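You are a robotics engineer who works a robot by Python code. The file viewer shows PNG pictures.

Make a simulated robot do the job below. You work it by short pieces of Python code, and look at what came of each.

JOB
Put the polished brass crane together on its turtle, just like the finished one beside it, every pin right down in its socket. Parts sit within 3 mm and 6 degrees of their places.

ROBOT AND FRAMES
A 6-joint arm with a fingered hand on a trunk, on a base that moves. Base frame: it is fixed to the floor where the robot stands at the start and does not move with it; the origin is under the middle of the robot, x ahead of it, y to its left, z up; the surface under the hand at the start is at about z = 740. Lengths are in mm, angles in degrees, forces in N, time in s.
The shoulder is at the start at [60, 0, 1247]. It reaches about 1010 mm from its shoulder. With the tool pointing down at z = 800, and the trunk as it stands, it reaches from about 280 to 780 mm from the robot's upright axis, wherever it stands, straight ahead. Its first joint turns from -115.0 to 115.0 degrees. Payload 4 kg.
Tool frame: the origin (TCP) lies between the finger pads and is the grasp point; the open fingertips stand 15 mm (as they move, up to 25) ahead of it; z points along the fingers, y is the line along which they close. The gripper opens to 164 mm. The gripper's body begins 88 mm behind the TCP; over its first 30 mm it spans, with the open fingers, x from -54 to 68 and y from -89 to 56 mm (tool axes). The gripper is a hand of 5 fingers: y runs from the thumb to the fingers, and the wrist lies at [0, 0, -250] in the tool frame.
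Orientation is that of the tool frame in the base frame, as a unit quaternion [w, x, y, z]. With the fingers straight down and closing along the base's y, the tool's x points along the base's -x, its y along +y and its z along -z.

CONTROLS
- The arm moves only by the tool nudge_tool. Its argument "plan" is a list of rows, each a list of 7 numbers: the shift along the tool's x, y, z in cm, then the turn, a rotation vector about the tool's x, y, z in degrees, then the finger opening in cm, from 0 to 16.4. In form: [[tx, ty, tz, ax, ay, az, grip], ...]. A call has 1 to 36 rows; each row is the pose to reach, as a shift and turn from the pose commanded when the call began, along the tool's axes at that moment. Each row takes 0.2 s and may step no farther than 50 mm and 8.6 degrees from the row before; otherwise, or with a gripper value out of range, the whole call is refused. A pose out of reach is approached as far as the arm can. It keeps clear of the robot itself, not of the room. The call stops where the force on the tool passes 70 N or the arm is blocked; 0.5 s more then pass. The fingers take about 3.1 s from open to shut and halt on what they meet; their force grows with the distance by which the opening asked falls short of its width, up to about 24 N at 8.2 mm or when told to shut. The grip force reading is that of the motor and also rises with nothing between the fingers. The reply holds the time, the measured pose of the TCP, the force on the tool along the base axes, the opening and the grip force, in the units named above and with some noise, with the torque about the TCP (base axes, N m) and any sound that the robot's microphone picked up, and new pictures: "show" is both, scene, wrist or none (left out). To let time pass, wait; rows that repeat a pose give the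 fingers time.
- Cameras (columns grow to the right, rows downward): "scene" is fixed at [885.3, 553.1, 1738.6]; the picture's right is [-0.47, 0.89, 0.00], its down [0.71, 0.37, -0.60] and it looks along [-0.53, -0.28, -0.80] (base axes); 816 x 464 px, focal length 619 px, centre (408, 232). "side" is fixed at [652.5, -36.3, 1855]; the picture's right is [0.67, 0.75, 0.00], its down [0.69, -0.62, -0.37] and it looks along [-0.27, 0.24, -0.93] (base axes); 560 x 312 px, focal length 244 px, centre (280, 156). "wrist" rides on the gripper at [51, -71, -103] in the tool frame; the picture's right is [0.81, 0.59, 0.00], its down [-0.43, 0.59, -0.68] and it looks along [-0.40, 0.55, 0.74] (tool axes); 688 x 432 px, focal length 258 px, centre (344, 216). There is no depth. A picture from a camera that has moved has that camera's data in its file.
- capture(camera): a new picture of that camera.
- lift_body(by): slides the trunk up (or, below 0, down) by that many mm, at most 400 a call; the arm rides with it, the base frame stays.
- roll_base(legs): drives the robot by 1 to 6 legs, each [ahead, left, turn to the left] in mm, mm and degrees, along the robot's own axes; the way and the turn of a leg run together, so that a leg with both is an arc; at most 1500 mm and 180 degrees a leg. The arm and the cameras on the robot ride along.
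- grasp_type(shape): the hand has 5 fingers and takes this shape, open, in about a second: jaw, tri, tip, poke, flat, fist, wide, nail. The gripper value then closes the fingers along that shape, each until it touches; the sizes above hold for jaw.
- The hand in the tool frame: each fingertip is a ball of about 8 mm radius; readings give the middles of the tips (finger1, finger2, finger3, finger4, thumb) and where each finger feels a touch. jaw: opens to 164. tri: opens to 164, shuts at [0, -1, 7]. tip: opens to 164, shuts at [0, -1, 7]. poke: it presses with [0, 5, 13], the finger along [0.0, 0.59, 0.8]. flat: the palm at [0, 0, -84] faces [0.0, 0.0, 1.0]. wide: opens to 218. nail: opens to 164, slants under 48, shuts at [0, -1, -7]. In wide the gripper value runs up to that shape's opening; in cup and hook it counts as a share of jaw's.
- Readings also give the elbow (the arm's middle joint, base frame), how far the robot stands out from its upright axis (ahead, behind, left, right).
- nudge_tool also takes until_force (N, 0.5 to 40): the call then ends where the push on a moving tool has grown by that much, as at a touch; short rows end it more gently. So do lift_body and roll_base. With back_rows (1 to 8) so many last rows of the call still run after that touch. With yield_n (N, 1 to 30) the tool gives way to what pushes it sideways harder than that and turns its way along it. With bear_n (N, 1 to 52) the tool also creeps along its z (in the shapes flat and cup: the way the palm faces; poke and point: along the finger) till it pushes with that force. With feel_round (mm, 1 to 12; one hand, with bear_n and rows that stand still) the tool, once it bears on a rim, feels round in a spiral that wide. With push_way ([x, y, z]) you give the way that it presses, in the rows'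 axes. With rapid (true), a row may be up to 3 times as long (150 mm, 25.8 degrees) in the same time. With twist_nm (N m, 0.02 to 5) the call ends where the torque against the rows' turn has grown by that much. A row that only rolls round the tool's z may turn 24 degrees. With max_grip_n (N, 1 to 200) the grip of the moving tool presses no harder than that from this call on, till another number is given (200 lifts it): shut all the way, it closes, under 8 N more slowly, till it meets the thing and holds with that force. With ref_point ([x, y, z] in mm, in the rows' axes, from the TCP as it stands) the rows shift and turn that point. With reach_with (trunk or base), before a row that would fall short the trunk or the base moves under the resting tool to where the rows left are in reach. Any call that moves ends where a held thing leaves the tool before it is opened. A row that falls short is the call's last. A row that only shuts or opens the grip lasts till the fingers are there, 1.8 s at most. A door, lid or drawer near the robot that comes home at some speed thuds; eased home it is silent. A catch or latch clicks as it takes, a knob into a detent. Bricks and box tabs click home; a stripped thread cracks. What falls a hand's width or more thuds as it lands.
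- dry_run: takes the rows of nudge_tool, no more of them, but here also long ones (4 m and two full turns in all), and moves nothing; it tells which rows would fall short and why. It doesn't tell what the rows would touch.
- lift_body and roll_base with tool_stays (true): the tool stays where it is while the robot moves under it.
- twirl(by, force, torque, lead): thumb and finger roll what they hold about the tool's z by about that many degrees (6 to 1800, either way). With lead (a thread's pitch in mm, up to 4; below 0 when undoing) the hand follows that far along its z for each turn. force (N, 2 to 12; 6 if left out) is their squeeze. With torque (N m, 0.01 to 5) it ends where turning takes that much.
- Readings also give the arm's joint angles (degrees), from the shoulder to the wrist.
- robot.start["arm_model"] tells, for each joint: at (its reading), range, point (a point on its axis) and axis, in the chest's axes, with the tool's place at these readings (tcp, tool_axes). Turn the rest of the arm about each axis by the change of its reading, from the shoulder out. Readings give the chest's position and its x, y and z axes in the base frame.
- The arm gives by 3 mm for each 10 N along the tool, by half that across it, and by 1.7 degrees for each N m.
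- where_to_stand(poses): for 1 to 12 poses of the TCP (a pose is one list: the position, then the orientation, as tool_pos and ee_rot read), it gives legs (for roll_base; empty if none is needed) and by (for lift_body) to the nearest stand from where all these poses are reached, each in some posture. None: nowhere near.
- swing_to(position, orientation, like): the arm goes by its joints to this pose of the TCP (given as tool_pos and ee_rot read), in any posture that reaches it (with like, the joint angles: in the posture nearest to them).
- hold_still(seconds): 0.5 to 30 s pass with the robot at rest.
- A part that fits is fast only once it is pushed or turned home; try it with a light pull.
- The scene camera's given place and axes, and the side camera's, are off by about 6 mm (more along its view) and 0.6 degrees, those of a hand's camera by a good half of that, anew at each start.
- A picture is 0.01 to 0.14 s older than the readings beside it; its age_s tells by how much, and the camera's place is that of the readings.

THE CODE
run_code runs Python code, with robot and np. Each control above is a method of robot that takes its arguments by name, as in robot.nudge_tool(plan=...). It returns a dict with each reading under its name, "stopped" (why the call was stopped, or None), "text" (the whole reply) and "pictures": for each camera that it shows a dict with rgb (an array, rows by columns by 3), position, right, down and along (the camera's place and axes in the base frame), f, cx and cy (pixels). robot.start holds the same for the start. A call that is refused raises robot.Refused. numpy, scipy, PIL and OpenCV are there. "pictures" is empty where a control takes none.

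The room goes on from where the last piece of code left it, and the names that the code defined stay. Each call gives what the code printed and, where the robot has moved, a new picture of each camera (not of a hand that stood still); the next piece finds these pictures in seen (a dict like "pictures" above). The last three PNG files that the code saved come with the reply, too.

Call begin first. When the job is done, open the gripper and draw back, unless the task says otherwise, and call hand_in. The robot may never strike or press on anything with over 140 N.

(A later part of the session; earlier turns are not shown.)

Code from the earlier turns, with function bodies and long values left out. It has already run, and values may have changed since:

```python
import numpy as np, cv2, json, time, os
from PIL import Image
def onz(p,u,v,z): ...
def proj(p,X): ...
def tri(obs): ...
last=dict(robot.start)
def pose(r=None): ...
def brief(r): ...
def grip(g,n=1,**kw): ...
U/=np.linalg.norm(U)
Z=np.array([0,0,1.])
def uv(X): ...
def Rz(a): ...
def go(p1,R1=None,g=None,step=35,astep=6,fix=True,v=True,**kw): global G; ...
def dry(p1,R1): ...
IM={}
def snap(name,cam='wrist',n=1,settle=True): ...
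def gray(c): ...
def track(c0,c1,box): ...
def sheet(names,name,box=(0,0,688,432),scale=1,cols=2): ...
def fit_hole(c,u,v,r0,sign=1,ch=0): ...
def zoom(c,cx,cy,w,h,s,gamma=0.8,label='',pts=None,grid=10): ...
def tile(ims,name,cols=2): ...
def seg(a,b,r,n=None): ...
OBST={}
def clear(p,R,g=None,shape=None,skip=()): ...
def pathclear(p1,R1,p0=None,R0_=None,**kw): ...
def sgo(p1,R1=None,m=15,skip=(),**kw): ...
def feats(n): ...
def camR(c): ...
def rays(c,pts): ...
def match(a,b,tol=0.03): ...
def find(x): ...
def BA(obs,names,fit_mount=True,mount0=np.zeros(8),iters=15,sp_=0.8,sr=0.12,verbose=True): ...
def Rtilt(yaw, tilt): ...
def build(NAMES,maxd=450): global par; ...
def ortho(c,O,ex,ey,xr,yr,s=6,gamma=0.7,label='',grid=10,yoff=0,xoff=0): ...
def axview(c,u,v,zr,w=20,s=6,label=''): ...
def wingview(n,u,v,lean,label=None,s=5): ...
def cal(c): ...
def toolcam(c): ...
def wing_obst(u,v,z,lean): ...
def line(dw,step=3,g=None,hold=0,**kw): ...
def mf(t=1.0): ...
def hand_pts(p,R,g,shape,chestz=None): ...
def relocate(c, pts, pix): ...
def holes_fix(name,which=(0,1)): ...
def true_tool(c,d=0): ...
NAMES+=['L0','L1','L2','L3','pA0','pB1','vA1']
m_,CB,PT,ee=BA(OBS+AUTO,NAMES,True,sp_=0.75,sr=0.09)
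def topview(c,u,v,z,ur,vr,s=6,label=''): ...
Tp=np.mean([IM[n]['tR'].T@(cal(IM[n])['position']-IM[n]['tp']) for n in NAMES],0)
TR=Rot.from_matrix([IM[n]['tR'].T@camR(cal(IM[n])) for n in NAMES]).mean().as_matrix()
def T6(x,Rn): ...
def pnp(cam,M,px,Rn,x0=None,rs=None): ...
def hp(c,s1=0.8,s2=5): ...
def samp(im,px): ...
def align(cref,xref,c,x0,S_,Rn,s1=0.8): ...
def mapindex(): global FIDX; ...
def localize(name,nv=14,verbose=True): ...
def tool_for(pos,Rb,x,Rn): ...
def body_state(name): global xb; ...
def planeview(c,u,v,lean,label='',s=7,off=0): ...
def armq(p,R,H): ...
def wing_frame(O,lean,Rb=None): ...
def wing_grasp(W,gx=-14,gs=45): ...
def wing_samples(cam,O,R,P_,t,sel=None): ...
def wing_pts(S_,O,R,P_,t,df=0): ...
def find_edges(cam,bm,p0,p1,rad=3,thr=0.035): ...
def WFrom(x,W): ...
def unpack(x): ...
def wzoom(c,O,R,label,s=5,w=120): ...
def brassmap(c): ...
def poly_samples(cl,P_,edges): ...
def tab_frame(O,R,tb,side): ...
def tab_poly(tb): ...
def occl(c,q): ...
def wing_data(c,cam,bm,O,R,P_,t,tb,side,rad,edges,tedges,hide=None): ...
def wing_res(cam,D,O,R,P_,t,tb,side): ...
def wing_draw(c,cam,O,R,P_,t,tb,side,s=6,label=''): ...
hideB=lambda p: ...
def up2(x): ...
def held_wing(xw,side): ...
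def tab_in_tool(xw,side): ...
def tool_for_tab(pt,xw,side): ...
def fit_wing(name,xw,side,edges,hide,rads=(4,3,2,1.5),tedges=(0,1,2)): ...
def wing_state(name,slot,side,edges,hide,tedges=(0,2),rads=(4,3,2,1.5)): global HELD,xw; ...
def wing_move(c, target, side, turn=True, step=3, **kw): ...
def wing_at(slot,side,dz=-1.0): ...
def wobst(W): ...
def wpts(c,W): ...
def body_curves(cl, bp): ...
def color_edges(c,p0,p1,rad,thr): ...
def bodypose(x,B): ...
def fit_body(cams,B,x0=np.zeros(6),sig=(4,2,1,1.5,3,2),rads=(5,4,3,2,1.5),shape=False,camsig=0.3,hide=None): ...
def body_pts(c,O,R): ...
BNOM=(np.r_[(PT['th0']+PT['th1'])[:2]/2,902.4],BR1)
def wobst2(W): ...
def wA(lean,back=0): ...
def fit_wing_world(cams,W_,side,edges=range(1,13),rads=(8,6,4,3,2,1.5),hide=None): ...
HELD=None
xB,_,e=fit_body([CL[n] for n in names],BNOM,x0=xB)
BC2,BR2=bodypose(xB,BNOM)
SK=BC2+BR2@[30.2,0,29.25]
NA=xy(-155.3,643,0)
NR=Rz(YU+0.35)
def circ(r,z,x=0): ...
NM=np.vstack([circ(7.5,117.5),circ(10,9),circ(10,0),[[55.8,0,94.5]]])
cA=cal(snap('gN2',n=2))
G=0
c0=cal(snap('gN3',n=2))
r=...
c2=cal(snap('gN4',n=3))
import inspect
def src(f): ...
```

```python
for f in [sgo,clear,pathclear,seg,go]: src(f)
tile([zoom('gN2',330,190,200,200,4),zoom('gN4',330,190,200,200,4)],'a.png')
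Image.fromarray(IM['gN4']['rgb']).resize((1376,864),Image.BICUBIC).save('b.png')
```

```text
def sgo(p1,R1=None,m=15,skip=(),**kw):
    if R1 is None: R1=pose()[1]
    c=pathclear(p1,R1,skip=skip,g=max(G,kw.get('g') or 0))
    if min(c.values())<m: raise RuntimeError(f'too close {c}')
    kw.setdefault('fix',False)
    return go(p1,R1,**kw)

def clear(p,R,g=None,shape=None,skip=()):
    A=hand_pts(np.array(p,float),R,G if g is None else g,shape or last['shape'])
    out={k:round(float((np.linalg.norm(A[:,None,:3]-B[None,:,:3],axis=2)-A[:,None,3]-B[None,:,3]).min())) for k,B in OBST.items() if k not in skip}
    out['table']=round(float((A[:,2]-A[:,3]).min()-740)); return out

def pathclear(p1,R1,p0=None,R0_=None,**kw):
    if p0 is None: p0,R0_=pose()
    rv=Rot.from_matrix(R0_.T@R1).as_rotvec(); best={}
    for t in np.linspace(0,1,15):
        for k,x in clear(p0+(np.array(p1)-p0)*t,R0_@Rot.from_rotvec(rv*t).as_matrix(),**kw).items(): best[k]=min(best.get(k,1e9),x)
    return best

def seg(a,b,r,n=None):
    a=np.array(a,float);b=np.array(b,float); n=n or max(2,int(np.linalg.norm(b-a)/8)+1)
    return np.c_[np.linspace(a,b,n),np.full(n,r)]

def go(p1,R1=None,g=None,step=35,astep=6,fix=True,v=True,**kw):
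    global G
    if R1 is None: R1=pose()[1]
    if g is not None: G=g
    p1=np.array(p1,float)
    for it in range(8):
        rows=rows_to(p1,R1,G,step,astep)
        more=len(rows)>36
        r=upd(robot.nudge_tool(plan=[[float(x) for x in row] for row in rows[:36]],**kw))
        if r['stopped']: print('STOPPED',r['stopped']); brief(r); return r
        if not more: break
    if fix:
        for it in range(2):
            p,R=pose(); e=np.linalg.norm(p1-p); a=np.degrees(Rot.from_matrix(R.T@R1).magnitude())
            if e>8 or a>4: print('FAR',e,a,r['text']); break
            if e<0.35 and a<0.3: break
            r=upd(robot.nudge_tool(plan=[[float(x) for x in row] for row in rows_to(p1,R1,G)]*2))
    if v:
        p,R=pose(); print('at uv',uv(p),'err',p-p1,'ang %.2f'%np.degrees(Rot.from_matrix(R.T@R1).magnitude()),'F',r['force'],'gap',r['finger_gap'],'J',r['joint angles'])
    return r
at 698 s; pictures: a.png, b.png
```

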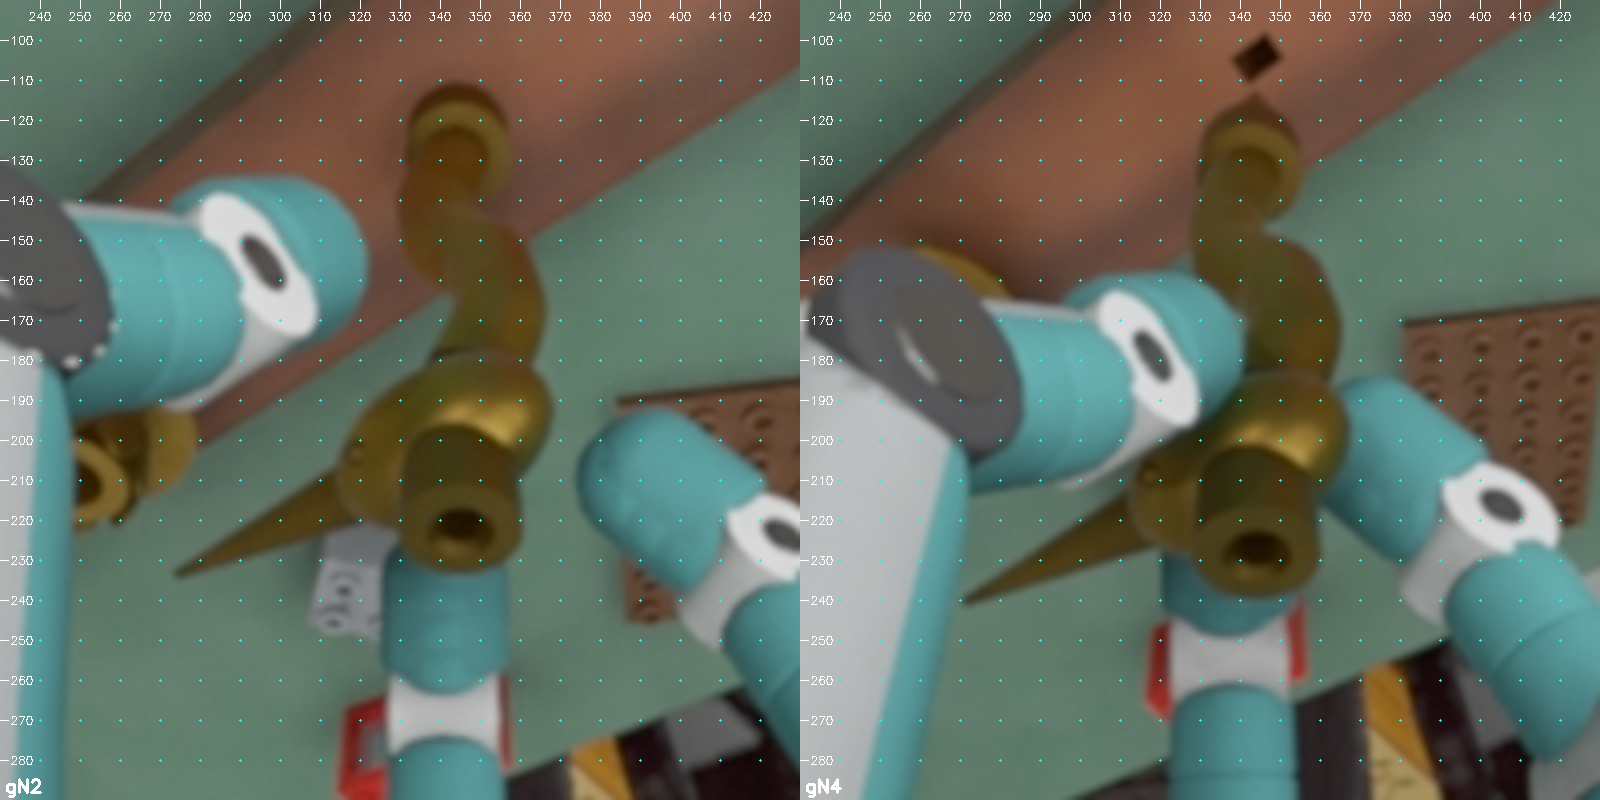

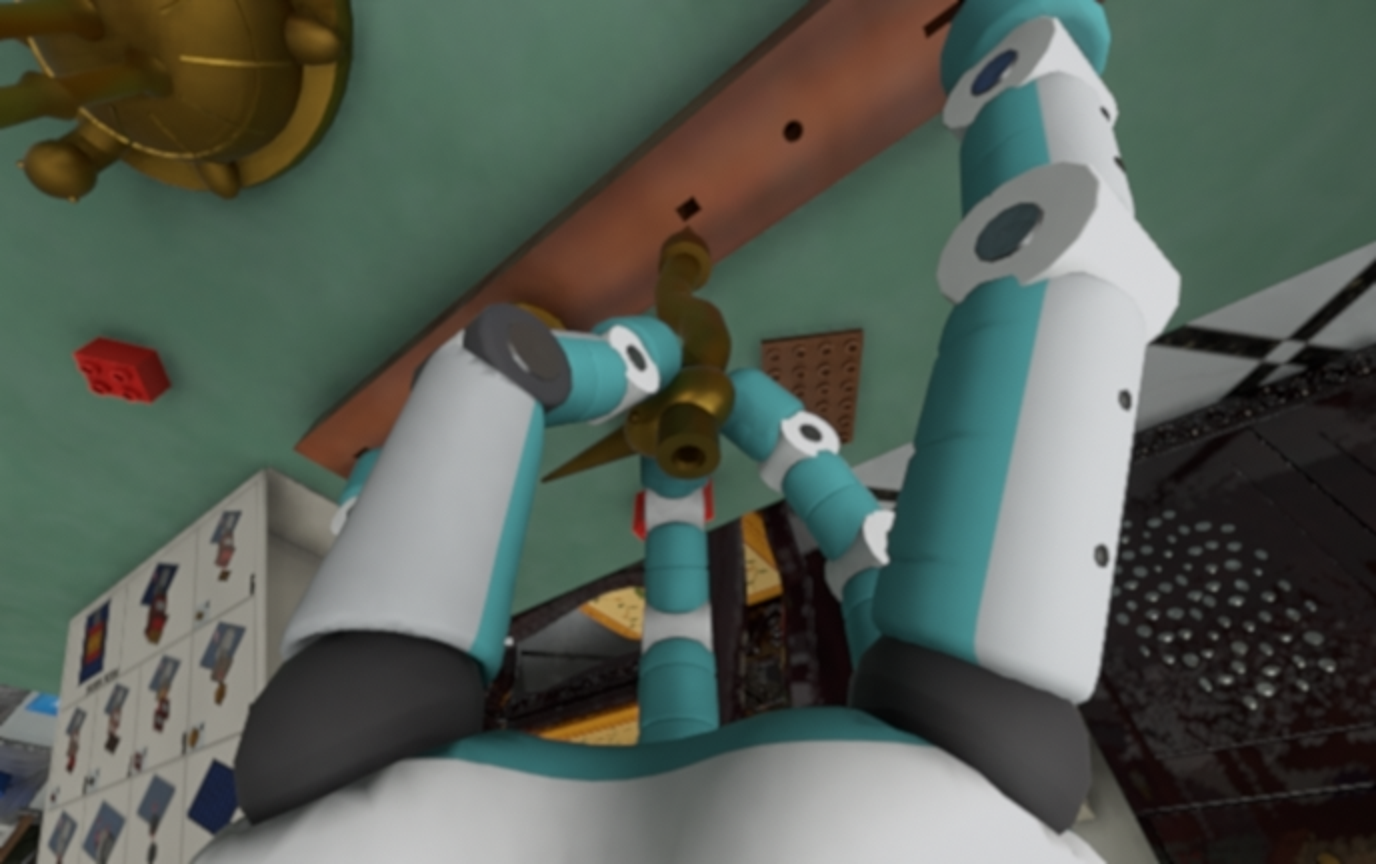

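```python
del OBST['neck']
HELD=np.vstack([seg((3,0,-15),(3,0,116),12),seg((3,0,8),(-53,0,8),6)])
c2=cal(IM['gN2']); c4=cal(IM['gN4'])
Mn=np.array([[0,0,117.5],[55.8,0,94.5],[0,0,9]])
px2=np.array([[345.2,222.7],[273.7,234],[344.7,127.5]]); px4=np.array([[344.3,228.6],[271,241.7],[343,132.5]])
O=NA+[0,0,772]
print(proj(c2,O+Mn@NR.T)-px2)
hc=np.array([onz(c4,*p,772) for p in [(338,104.5),(346.5,98.5),(350.5,104),(342,110.5)]])
print([uv(h) for h in hc], np.linalg.norm(hc-np.roll(hc,1,0),axis=1), uv(hc.mean(0)), uv(O))
tile([zoom('gN4',344,120,50,50,16,gamma=0.6),zoom('gN4',344,225,50,50,16,gamma=0.6)],'a.png')
tc=toolcam(IM['gN4'])
Rn0=np.diag([-1.,1,-1])
for px in (px2,px4):
    x,e=pnp(tc,Mn,px,Rn0,x0=np.array([3,0,102.6,0,0,0]),rs=3); print(x,e)
```

```text
[[-0.39 -1.14]
 [ 0.43 -0.51]
 [-0.48 -0.56]]
[array([-149.28,  639.14,  772.  ]), array([-158.87,  639.41,  772.  ]), array([-159.05,  645.63,  772.  ]), array([-149.04,  645.83,  772.  ])] [ 6.7   9.6   6.22 10.01] [-154.06  642.5   772.  ] [-155.3  643.   772. ]
[  3.72  -0.03 101.53  -0.06   0.07   0.72] 0.010951796701269716
[ 1.47  0.63 96.01 -1.1  -1.28  0.05] 0.02931231688803722
at 698 s; pictures: a.png
```

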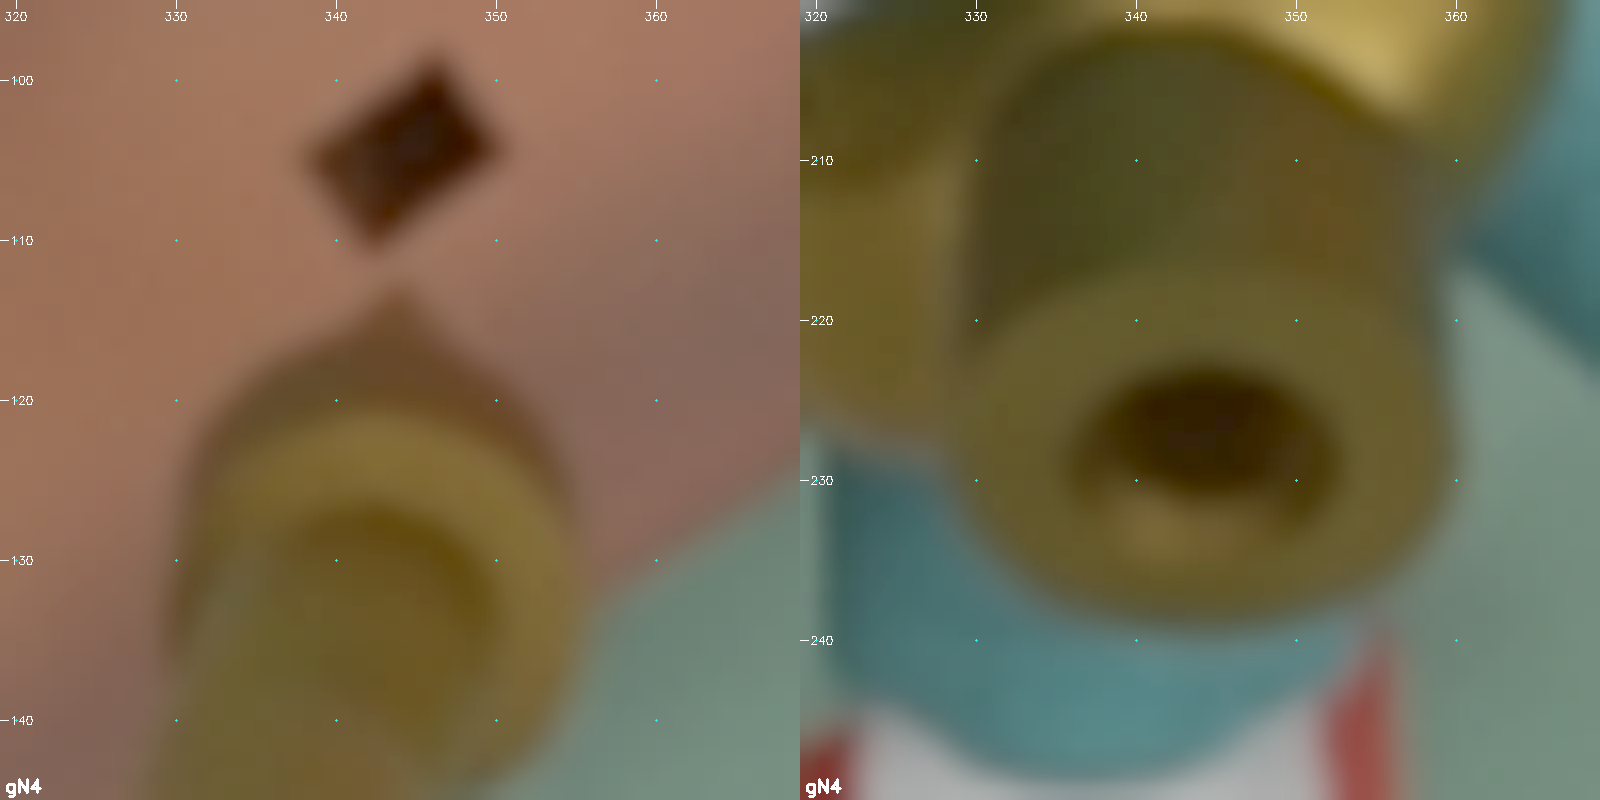

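```python
p,R=pose()
go(p-U*20+Z*(-12),R,step=10,fix=False)
F0=mf(1.0); print(F0)
snap('gN5',n=2)
for i in range(3):
    r=line([0,0,-10],step=0.7,until_force=1.0)
    print(pose()[0],r['force'])
    if r['stopped']: break
F=mf(1.0); print(pose()[0],F-F0)
snap('gN6',n=2)
tile([zoom('gN5',344,120,50,50,16,gamma=0.6),zoom('gN6',344,120,50,50,16,gamma=0.6)],'a.png')
```

```text
at uv [-172.52  641.82  902.7 ] err [-0.7  -0.34 -1.  ] ang 0.11 F [-0.7, 0.0, -1.9] gap 15.7 J [-75.1, 76.7, 0.0, 63.1, -0.1, 40.0, 19.5]
[ 0.06  0.12 -1.9 ]
[226.5 626.7 894.6] [0.4, -0.2, -2.2]
[226.5 624.8 884.5] [-0.1, 0.1, -1.1]
STOP: stopped in row 2: the force on the tool changed by as much as was asked; the commanded pose now lies on the row's line, as far along as the tool got
[226.6 624.6 884.7] [0.3, 0.1, -1.9]
[226.7 624.7 884.7] [ 0.05 -0.26  0.12]
at 710 s; pictures: scene, wrist, side, a.png
```

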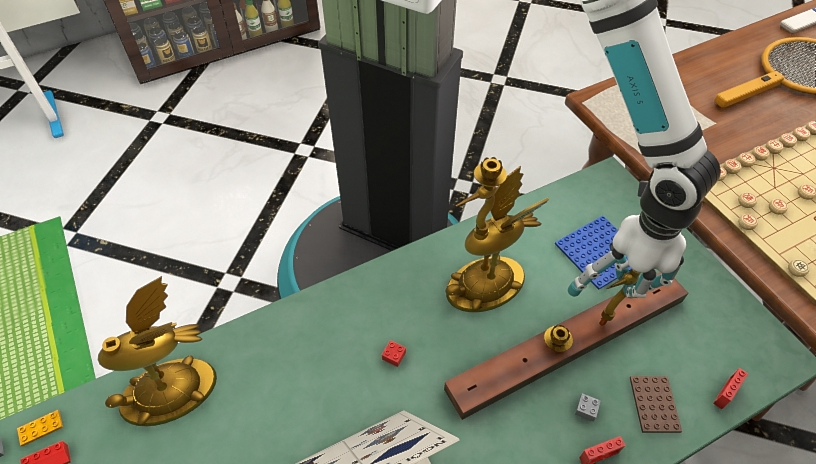

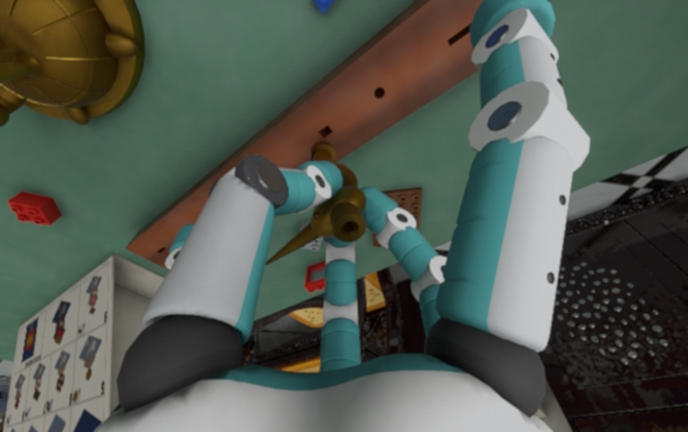

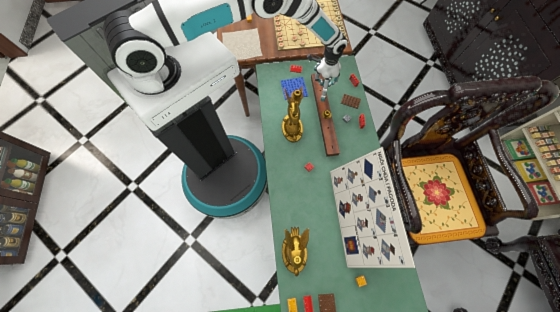

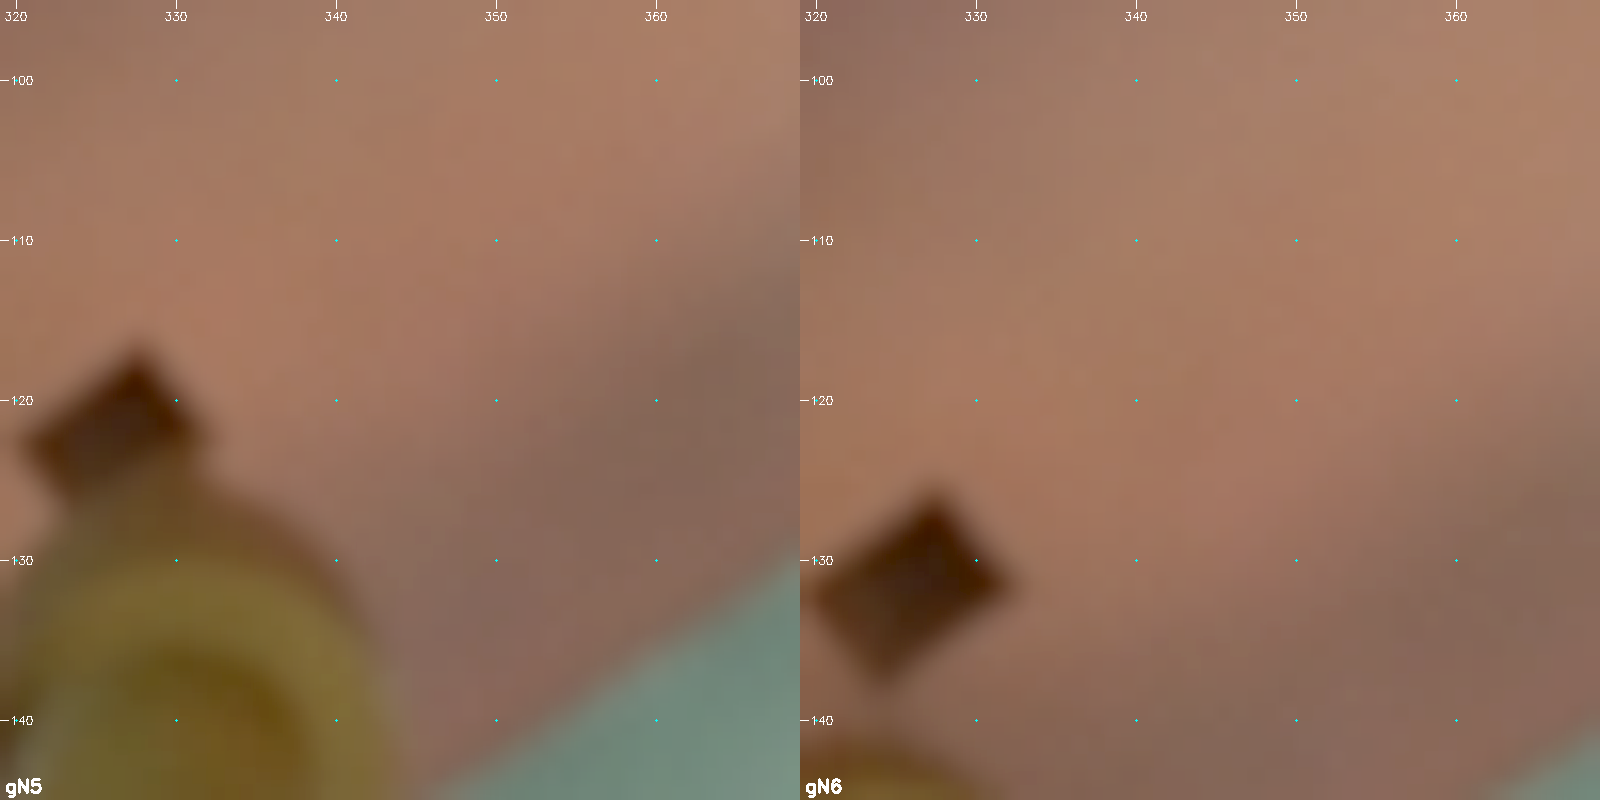

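```python
tile([zoom(n,325,195,160,180,4) for n in ('gN3','gN4','gN5','gN6')],'a.png')
sc=seen['scene']
Image.fromarray(zoom(sc,620,290,110,110,8)).save('b.png')
print(last['text'])
```

```text
t: 709.9
tool_pos: [226.6, 624.7, 884.7]
ee_rot: [0.0, 0.295, 0.955, 0.001]
force: [0.5, 0.1, -2.0]
mean force: [0.23, -0.15, -1.86]
wrist_torque: [0.01, 0.04, -0.02]
finger_gap: 14.5
grasp_force: 16.5
shape: tri
fingertips: [[89.3, -29.1, 4.3], [8.2, 11.8, 4.4], [-6.9, 10.2, 5.2], [-89.0, -28.9, 4.8], [-0.6, -12.4, 4.9]]
touch: [-, [5.7, 6.2, 4.0], [-5.3, 6.8, 1.1], -, [-0.6, -7.9, 4.0]]
joint angles: [-75.1, 79.5, 0.0, 60.7, 0.0, 39.5, 19.4]
elbow: [151.7, 343.8, 1421.2]
trunk travel left (down, up): [-925.0, 65.0]
robot x, y, heading: [1.6, -0.4, 0.2]
stands out: [308.0, 308.0, 685.0, 308.0]
chest position: [-0.1, 4.6, 1397.1]
chest axes: [[1.0, 0.0, -0.0004], [0.0, 1.0, -0.0037], [0.0004, 0.0037, 1.0]]
at 710 s; pictures: a.png, b.png
```

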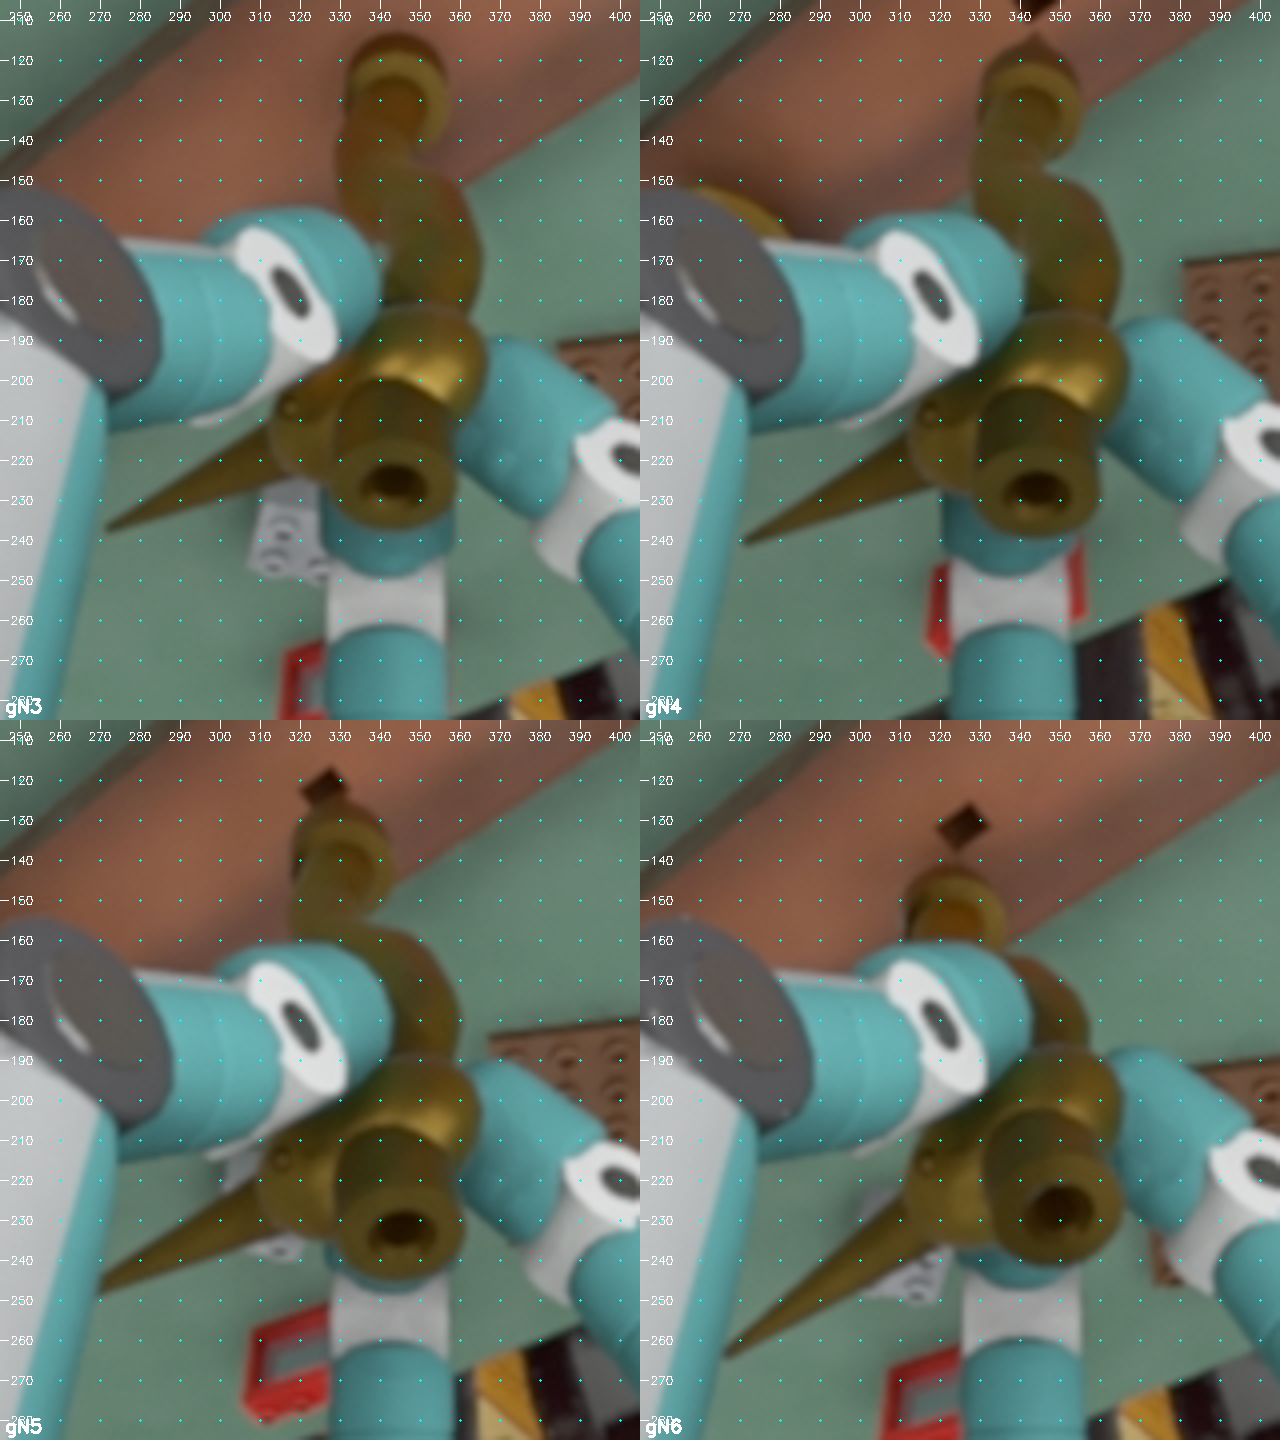

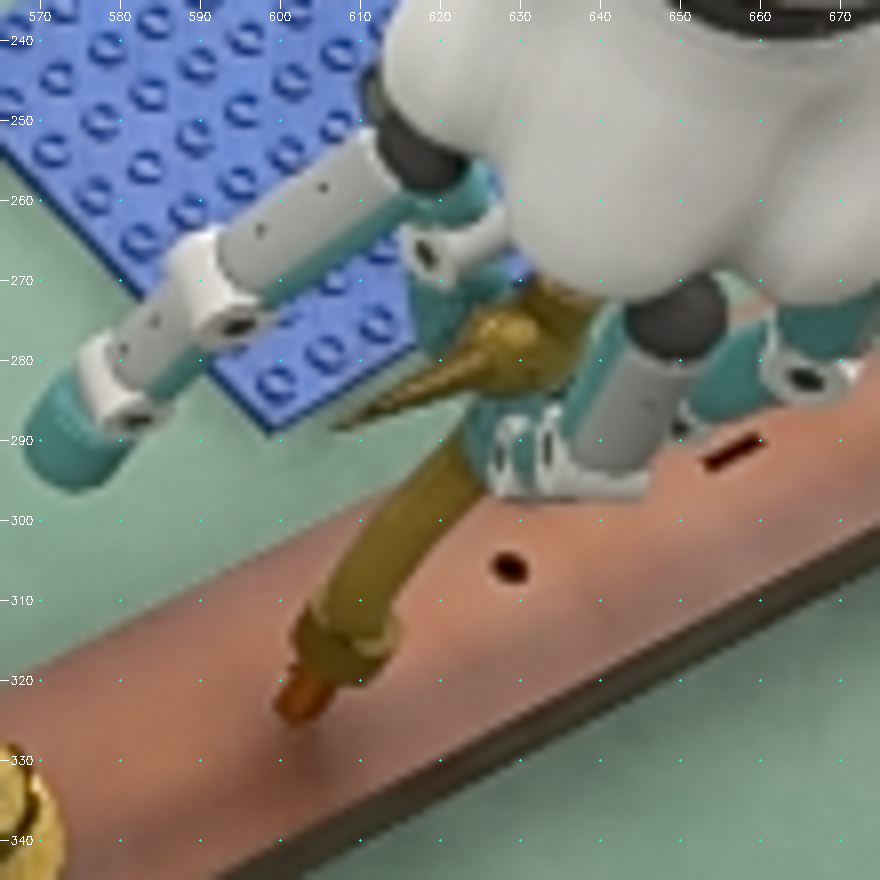

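```python
for n in ('gN2','gN3','gN4','gN5','gN6'):
    r=IM[n]['read']; print(n,r['t'],r['finger_gap'],r['grasp_force'],r['fingertips'][1:3],r['fingertips'][4],r.get('touch'))
PX={'gN3':[[343.5,226],[271,238],[344,129.5]],'gN4':px4,'gN5':[[345.3,233.3],[268.5,249],[331,141.5]],'gN6':[[350,227.5],[265.5,265],[323.5,155]]}
for n,px in PX.items():
    x,e=pnp(tc,Mn,np.array(px,float),Rn0,x0=np.array([3,0,100,0,0,0]),rs=30); t,Rr=T6(x,Rn0); print(n,x,e,'top',t+Rr@[0,0,117.5],'head',t+Rr@[0,0,97])
# side views of the neck in the rack from the survey
ims=[]
for n in NAMES:
    c=CB[n]; pp=proj(c,O+[0,0,60])
    d=O+[0,0,60]-c['position']
    if 40<pp[0]<640 and 40<pp[1]<400 and d@c['along']>0: print(n,pp,np.linalg.norm(d),uv(d)/np.linalg.norm(d))
```

```text
gN2 685.1 41.8 0.0 [[17.2, 23.5, 5.9], [-16.2, 22.5, 6.9]] [-0.3, -28.3, 6.8] None
gN3 689.5 16.6 16.5 [[8.0, 13.5, 6.4], [-7.1, 11.1, 5.6]] [0.4, -14.9, 6.1] [None, [6.9, 7.7, 3.6], [-7.0, 7.2, 4.2], None, [-0.7, -9.9, 4.2]]
gN4 697.7 15.6 15.8 [[11.3, 10.9, 5.6], [-11.0, 10.6, 7.6]] [-0.4, -13.2, 5.9] [None, [8.0, 7.4, 4.9], [-8.3, 7.2, 5.4], None, [-0.2, -9.2, 3.7]]
gN5 700.7 14.8 15.8 [[6.6, 12.6, 4.6], [-6.7, 12.0, 6.4]] [0.2, -11.3, 4.7] [None, [4.1, 7.9, 5.1], [-5.1, 8.7, 4.5], None, [-1.1, -7.7, 4.4]]
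gN6 709.9 14.5 16.5 [[8.2, 11.8, 4.4], [-6.9, 10.2, 5.2]] [-0.6, -12.4, 4.9] [None, [5.7, 6.2, 4.0], [-5.3, 6.8, 1.1], None, [-0.6, -7.9, 4.0]]
gN3 [ 3.33 -0.42 97.37 -0.85 -0.33  0.33] 0.0016926494277792396 top [  4.02  -2.16 -20.12] head [ 3.9  -1.85  0.38]
gN4 [ 1.47  0.63 96.   -1.1  -1.28  0.05] 0.0027239752329475653 top [  4.09  -1.62 -21.44] head [ 3.64 -1.23 -0.95]
gN5 [-12.86   2.02  99.71   1.32  -6.25   2.33] 0.011108300440987874 top [ -0.12   4.99 -17.06] head [-2.34  4.47  3.31]
gN6 [-22.45   4.16  87.98  -3.68 -15.43  -1.29] 0.02283476529810725 top [  8.71  -3.65 -25.04] head [ 3.27 -2.29 -5.32]
b4 [366.85 398.77] 607.426428025933 [-0.87  0.44 -0.2 ]
r0 [148.7   60.58] 490.2261935485802 [-0.55 -0.16 -0.82]
r1 [70.65 97.25] 370.4604107126517 [-0.7  -0.21 -0.68]
r2 [102.14 197.98] 357.80117211647894 [-0.69 -0.44 -0.57]
r3 [188.92 195.21] 300.3986447780069 [-0.52 -0.52 -0.68]
r4 [250.27 190.29] 270.3183724929303 [-0.3  -0.59 -0.75]
r5 [347.35 181.17] 260.49670814077456 [ 0.1  -0.56 -0.82]
r6 [408.61 182.98] 271.94395306374537 [ 0.41 -0.46 -0.79]
r7 [347.02 243.83] 309.7264171020418 [ 0.75 -0.   -0.66]
r8 [345.94 154.37] 255.42089847069073 [ 0.49 -0.01 -0.87]
r9 [307.27 195.88] 266.0210819593563 [ 0.51  0.37 -0.78]
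r10 [293.09 170.74] 248.3709117324687 [ 0.2   0.52 -0.83]
q0 [330.15 161.34] 310.3742897800987 [ 0.59  0.5  -0.63]
q1 [355.48 208.09] 291.2442305952721 [ 0.71  0.63 -0.32]
q2 [513.05  99.91] 331.7949649400552 [ 0.6   0.5  -0.63]
q3 [468.52  98.72] 429.47725830678263 [ 0.44  0.39 -0.81]
q4 [424.28 248.77] 348.9227136863833 [ 0.41  0.29 -0.86]
q5 [264.14  53.16] 390.79785911144256 [-0.21 -0.3  -0.93]
q6 [197.36  67.8 ] 335.3334249608633 [-0.45 -0.34 -0.83]
q7 [616.47 234.63] 396.37483396503774 [-0.8   0.42 -0.42]
q8 [470.63 292.14] 396.8326793662997 [-0.84  0.27 -0.46]
q9 [344.99 311.31] 399.57548014509575 [-0.89  0.01 -0.46]
q10 [348.   268.68] 350.97793388712154 [-0.81  0.   -0.58]
L3 [481.84 376.88] 857.7863165063831 [-0.91  0.35 -0.23]
at 710 s; pictures: none, as the robot has not moved
```

```python
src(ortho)
ims=[ortho(CB[n],NA,NR[:,0],Z,(-40,65),(765,900),5,label=n) for n in ('r3','r4','q1')]
tile(ims,'a.png',3)
```

```text
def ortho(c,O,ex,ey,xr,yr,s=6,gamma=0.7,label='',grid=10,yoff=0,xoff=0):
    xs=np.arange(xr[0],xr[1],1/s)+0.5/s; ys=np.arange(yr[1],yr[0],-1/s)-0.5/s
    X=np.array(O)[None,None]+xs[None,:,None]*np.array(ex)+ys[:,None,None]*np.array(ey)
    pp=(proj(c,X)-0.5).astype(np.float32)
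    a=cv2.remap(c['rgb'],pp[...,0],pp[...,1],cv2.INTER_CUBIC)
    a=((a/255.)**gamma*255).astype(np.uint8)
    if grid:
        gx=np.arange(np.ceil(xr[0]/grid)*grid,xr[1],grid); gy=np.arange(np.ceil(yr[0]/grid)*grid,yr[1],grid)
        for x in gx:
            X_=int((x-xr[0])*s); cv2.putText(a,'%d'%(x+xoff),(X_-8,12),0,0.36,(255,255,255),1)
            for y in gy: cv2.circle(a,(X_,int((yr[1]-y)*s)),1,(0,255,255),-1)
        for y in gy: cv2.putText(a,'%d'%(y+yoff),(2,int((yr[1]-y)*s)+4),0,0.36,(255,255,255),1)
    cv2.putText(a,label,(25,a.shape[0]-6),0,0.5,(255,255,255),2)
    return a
at 710 s; pictures: a.png
```

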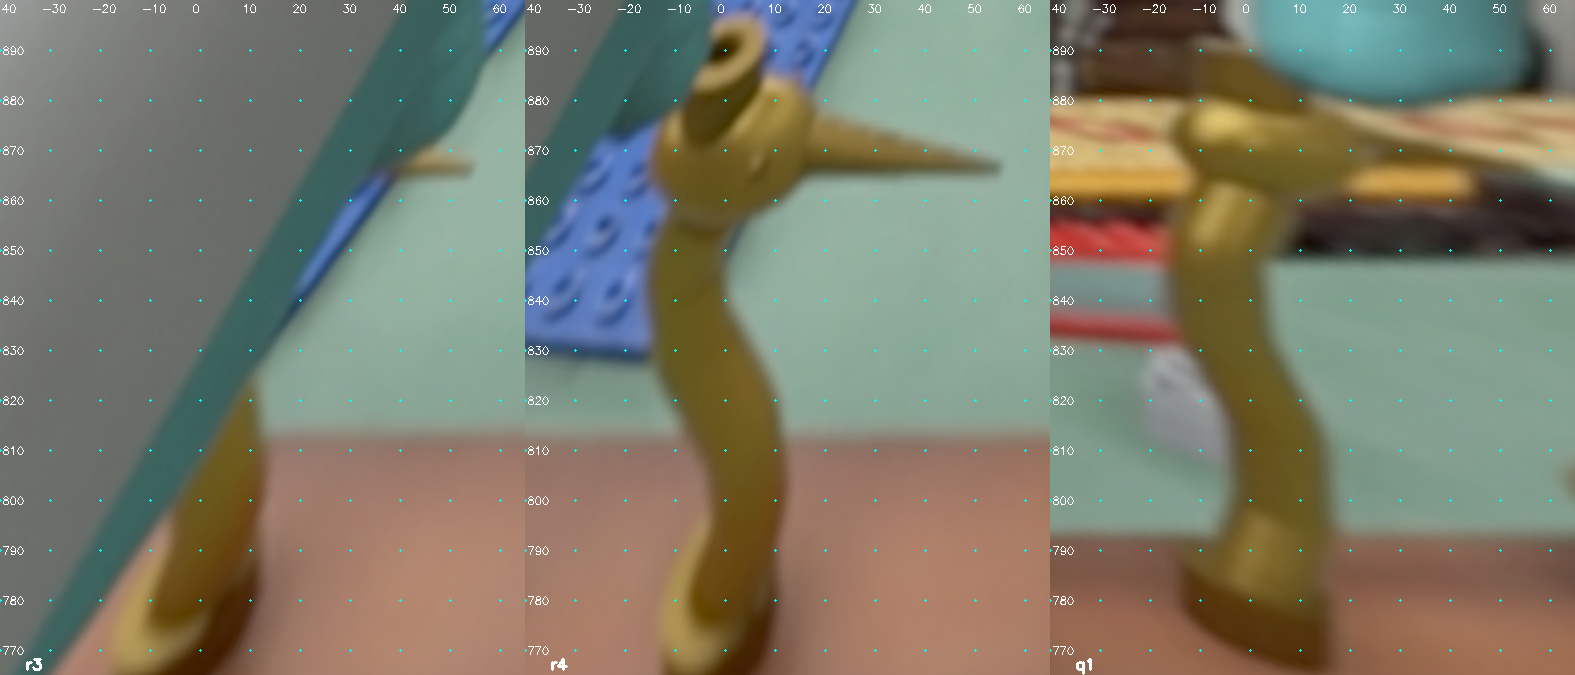

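```python
line([0,0,10],step=2)
for i in range(3):
    snap(f'gN{7+i}',n=2); r=last; print(r['t'],r['finger_gap'],r['grasp_force'],r['fingertips'][1:3],r['fingertips'][4],r.get('touch'))
    if i<2: print(mf(3.0))
tile([zoom(n,325,195,160,180,4) for n in ('gN6','gN7','gN8','gN9')],'a.png')
```

```text
712.1 14.6 15.9 [[8.2, 11.8, 4.4], [-6.9, 10.2, 5.2]] [-0.6, -12.4, 4.9] [None, [5.1, 5.9, 4.5], [-5.5, 6.7, 2.5], None, [-0.5, -7.6, 3.8]]
[ 0.11  0.02 -2.01]
715.6 15.0 16.3 [[8.2, 11.8, 4.4], [-6.9, 10.2, 5.2]] [-0.6, -12.4, 4.9] [None, [4.8, 5.2, 5.5], [-4.9, 6.6, 1.8], None, [-0.3, -6.7, 4.4]]
[-0.1  -0.08 -1.86]
719.1 14.9 15.6 [[8.2, 11.8, 4.4], [-6.9, 10.2, 5.2]] [-0.6, -12.4, 4.9] [None, [5.6, 7.2, 4.9], [-5.0, 6.7, 2.7], None, [0.4, -6.6, 3.8]]
at 719 s; pictures: scene, wrist, side, a.png
```

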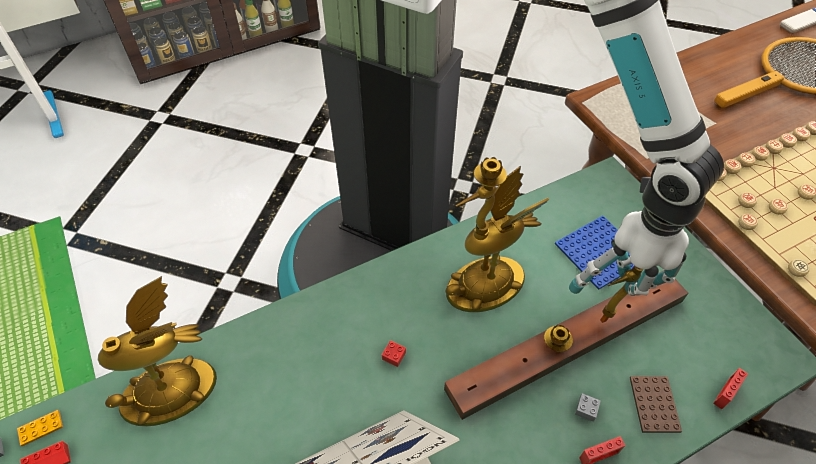

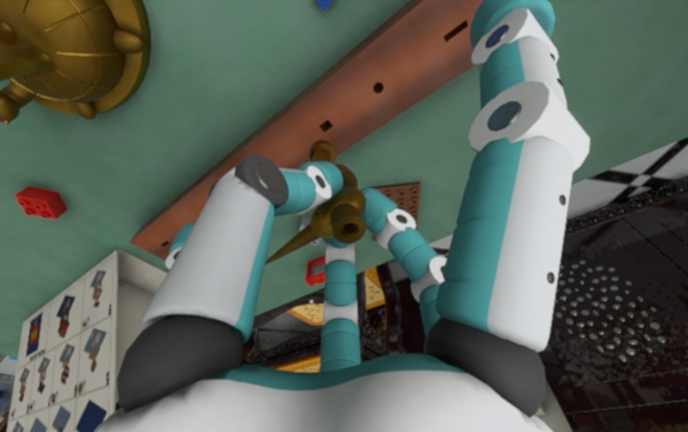

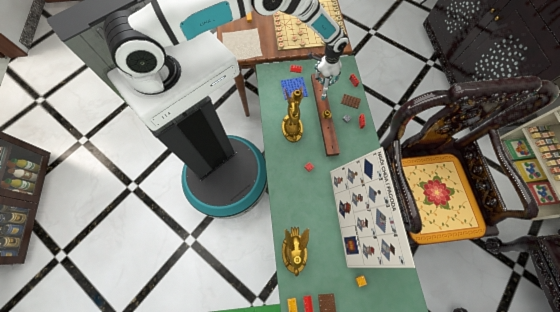

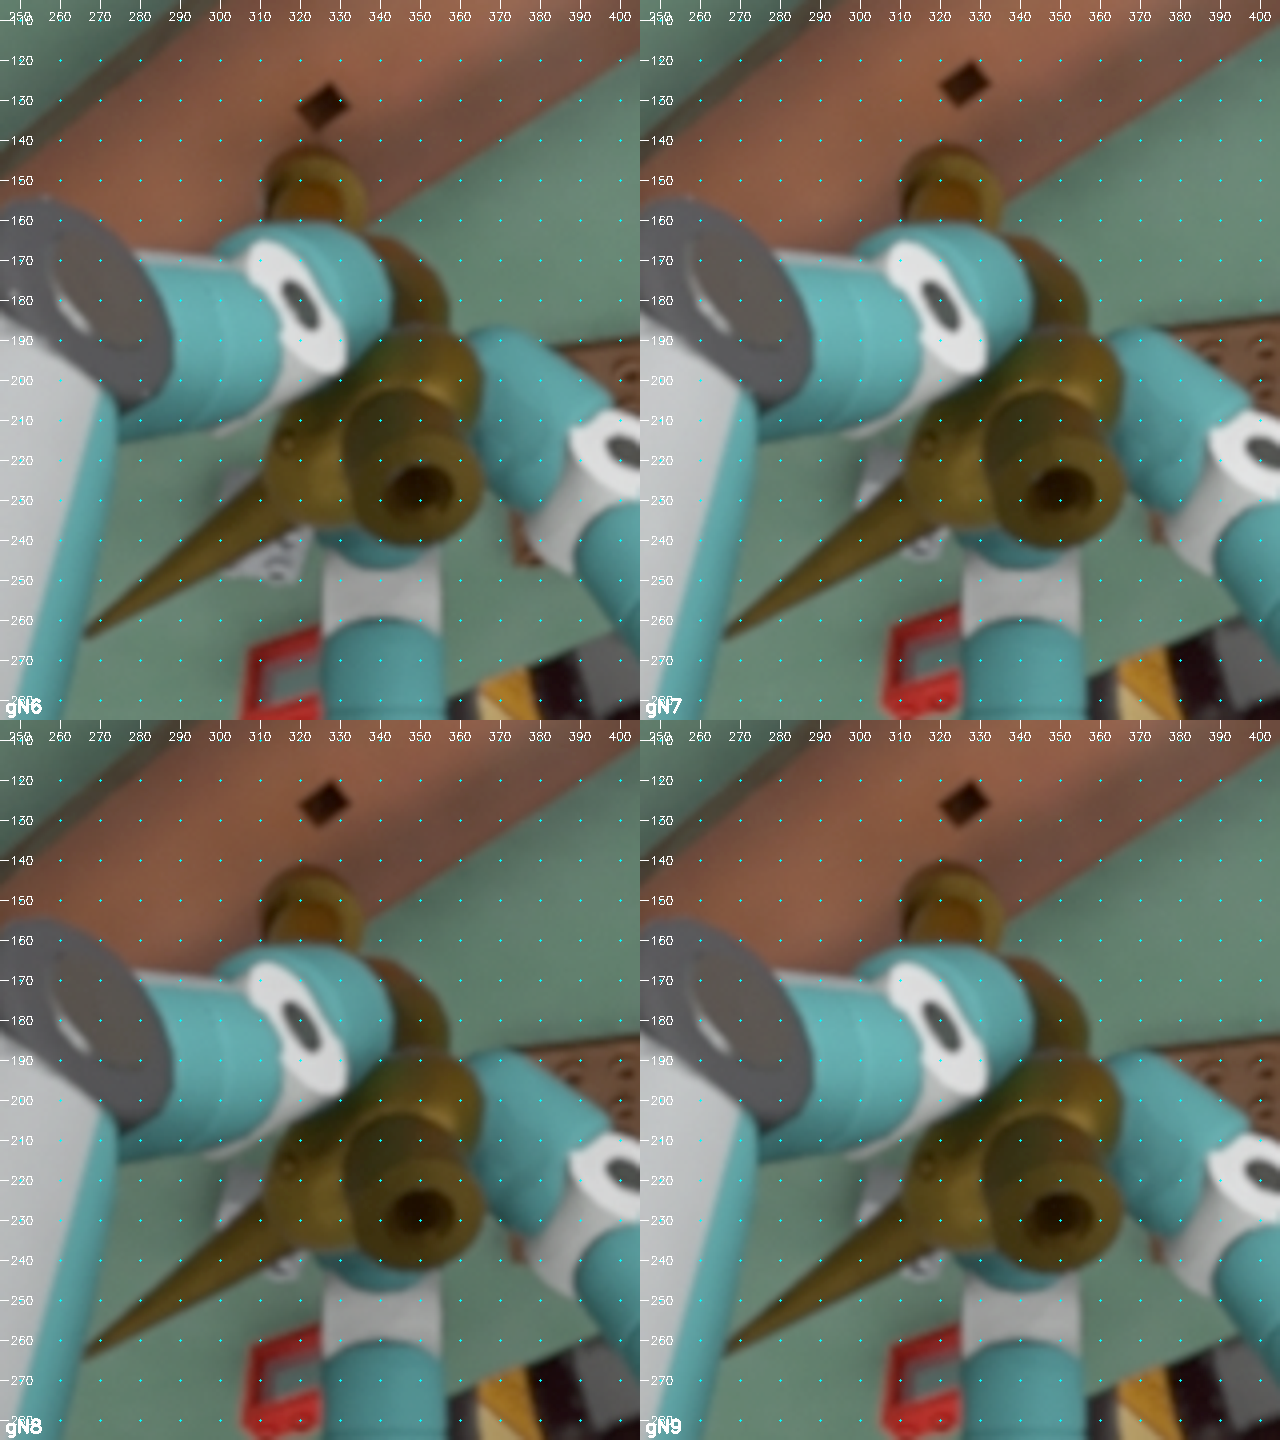

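```python
s0=snap('sN0',cam='scene',n=6,settle=False)
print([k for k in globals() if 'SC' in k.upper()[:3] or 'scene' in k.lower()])
tile([zoom(s0,600,315,100,100,8,gamma=0.7),zoom(s0,500,365,130,110,6,gamma=0.7),zoom(s0,660,305,80,80,8,gamma=0.7),zoom(s0,150,345,130,140,5,gamma=0.7)],'a.png')
Image.fromarray(IM['gN9']['rgb']).resize((1376,864),Image.BICUBIC).save('b.png')
```

```text
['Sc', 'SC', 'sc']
at 719 s; pictures: a.png, b.png
```

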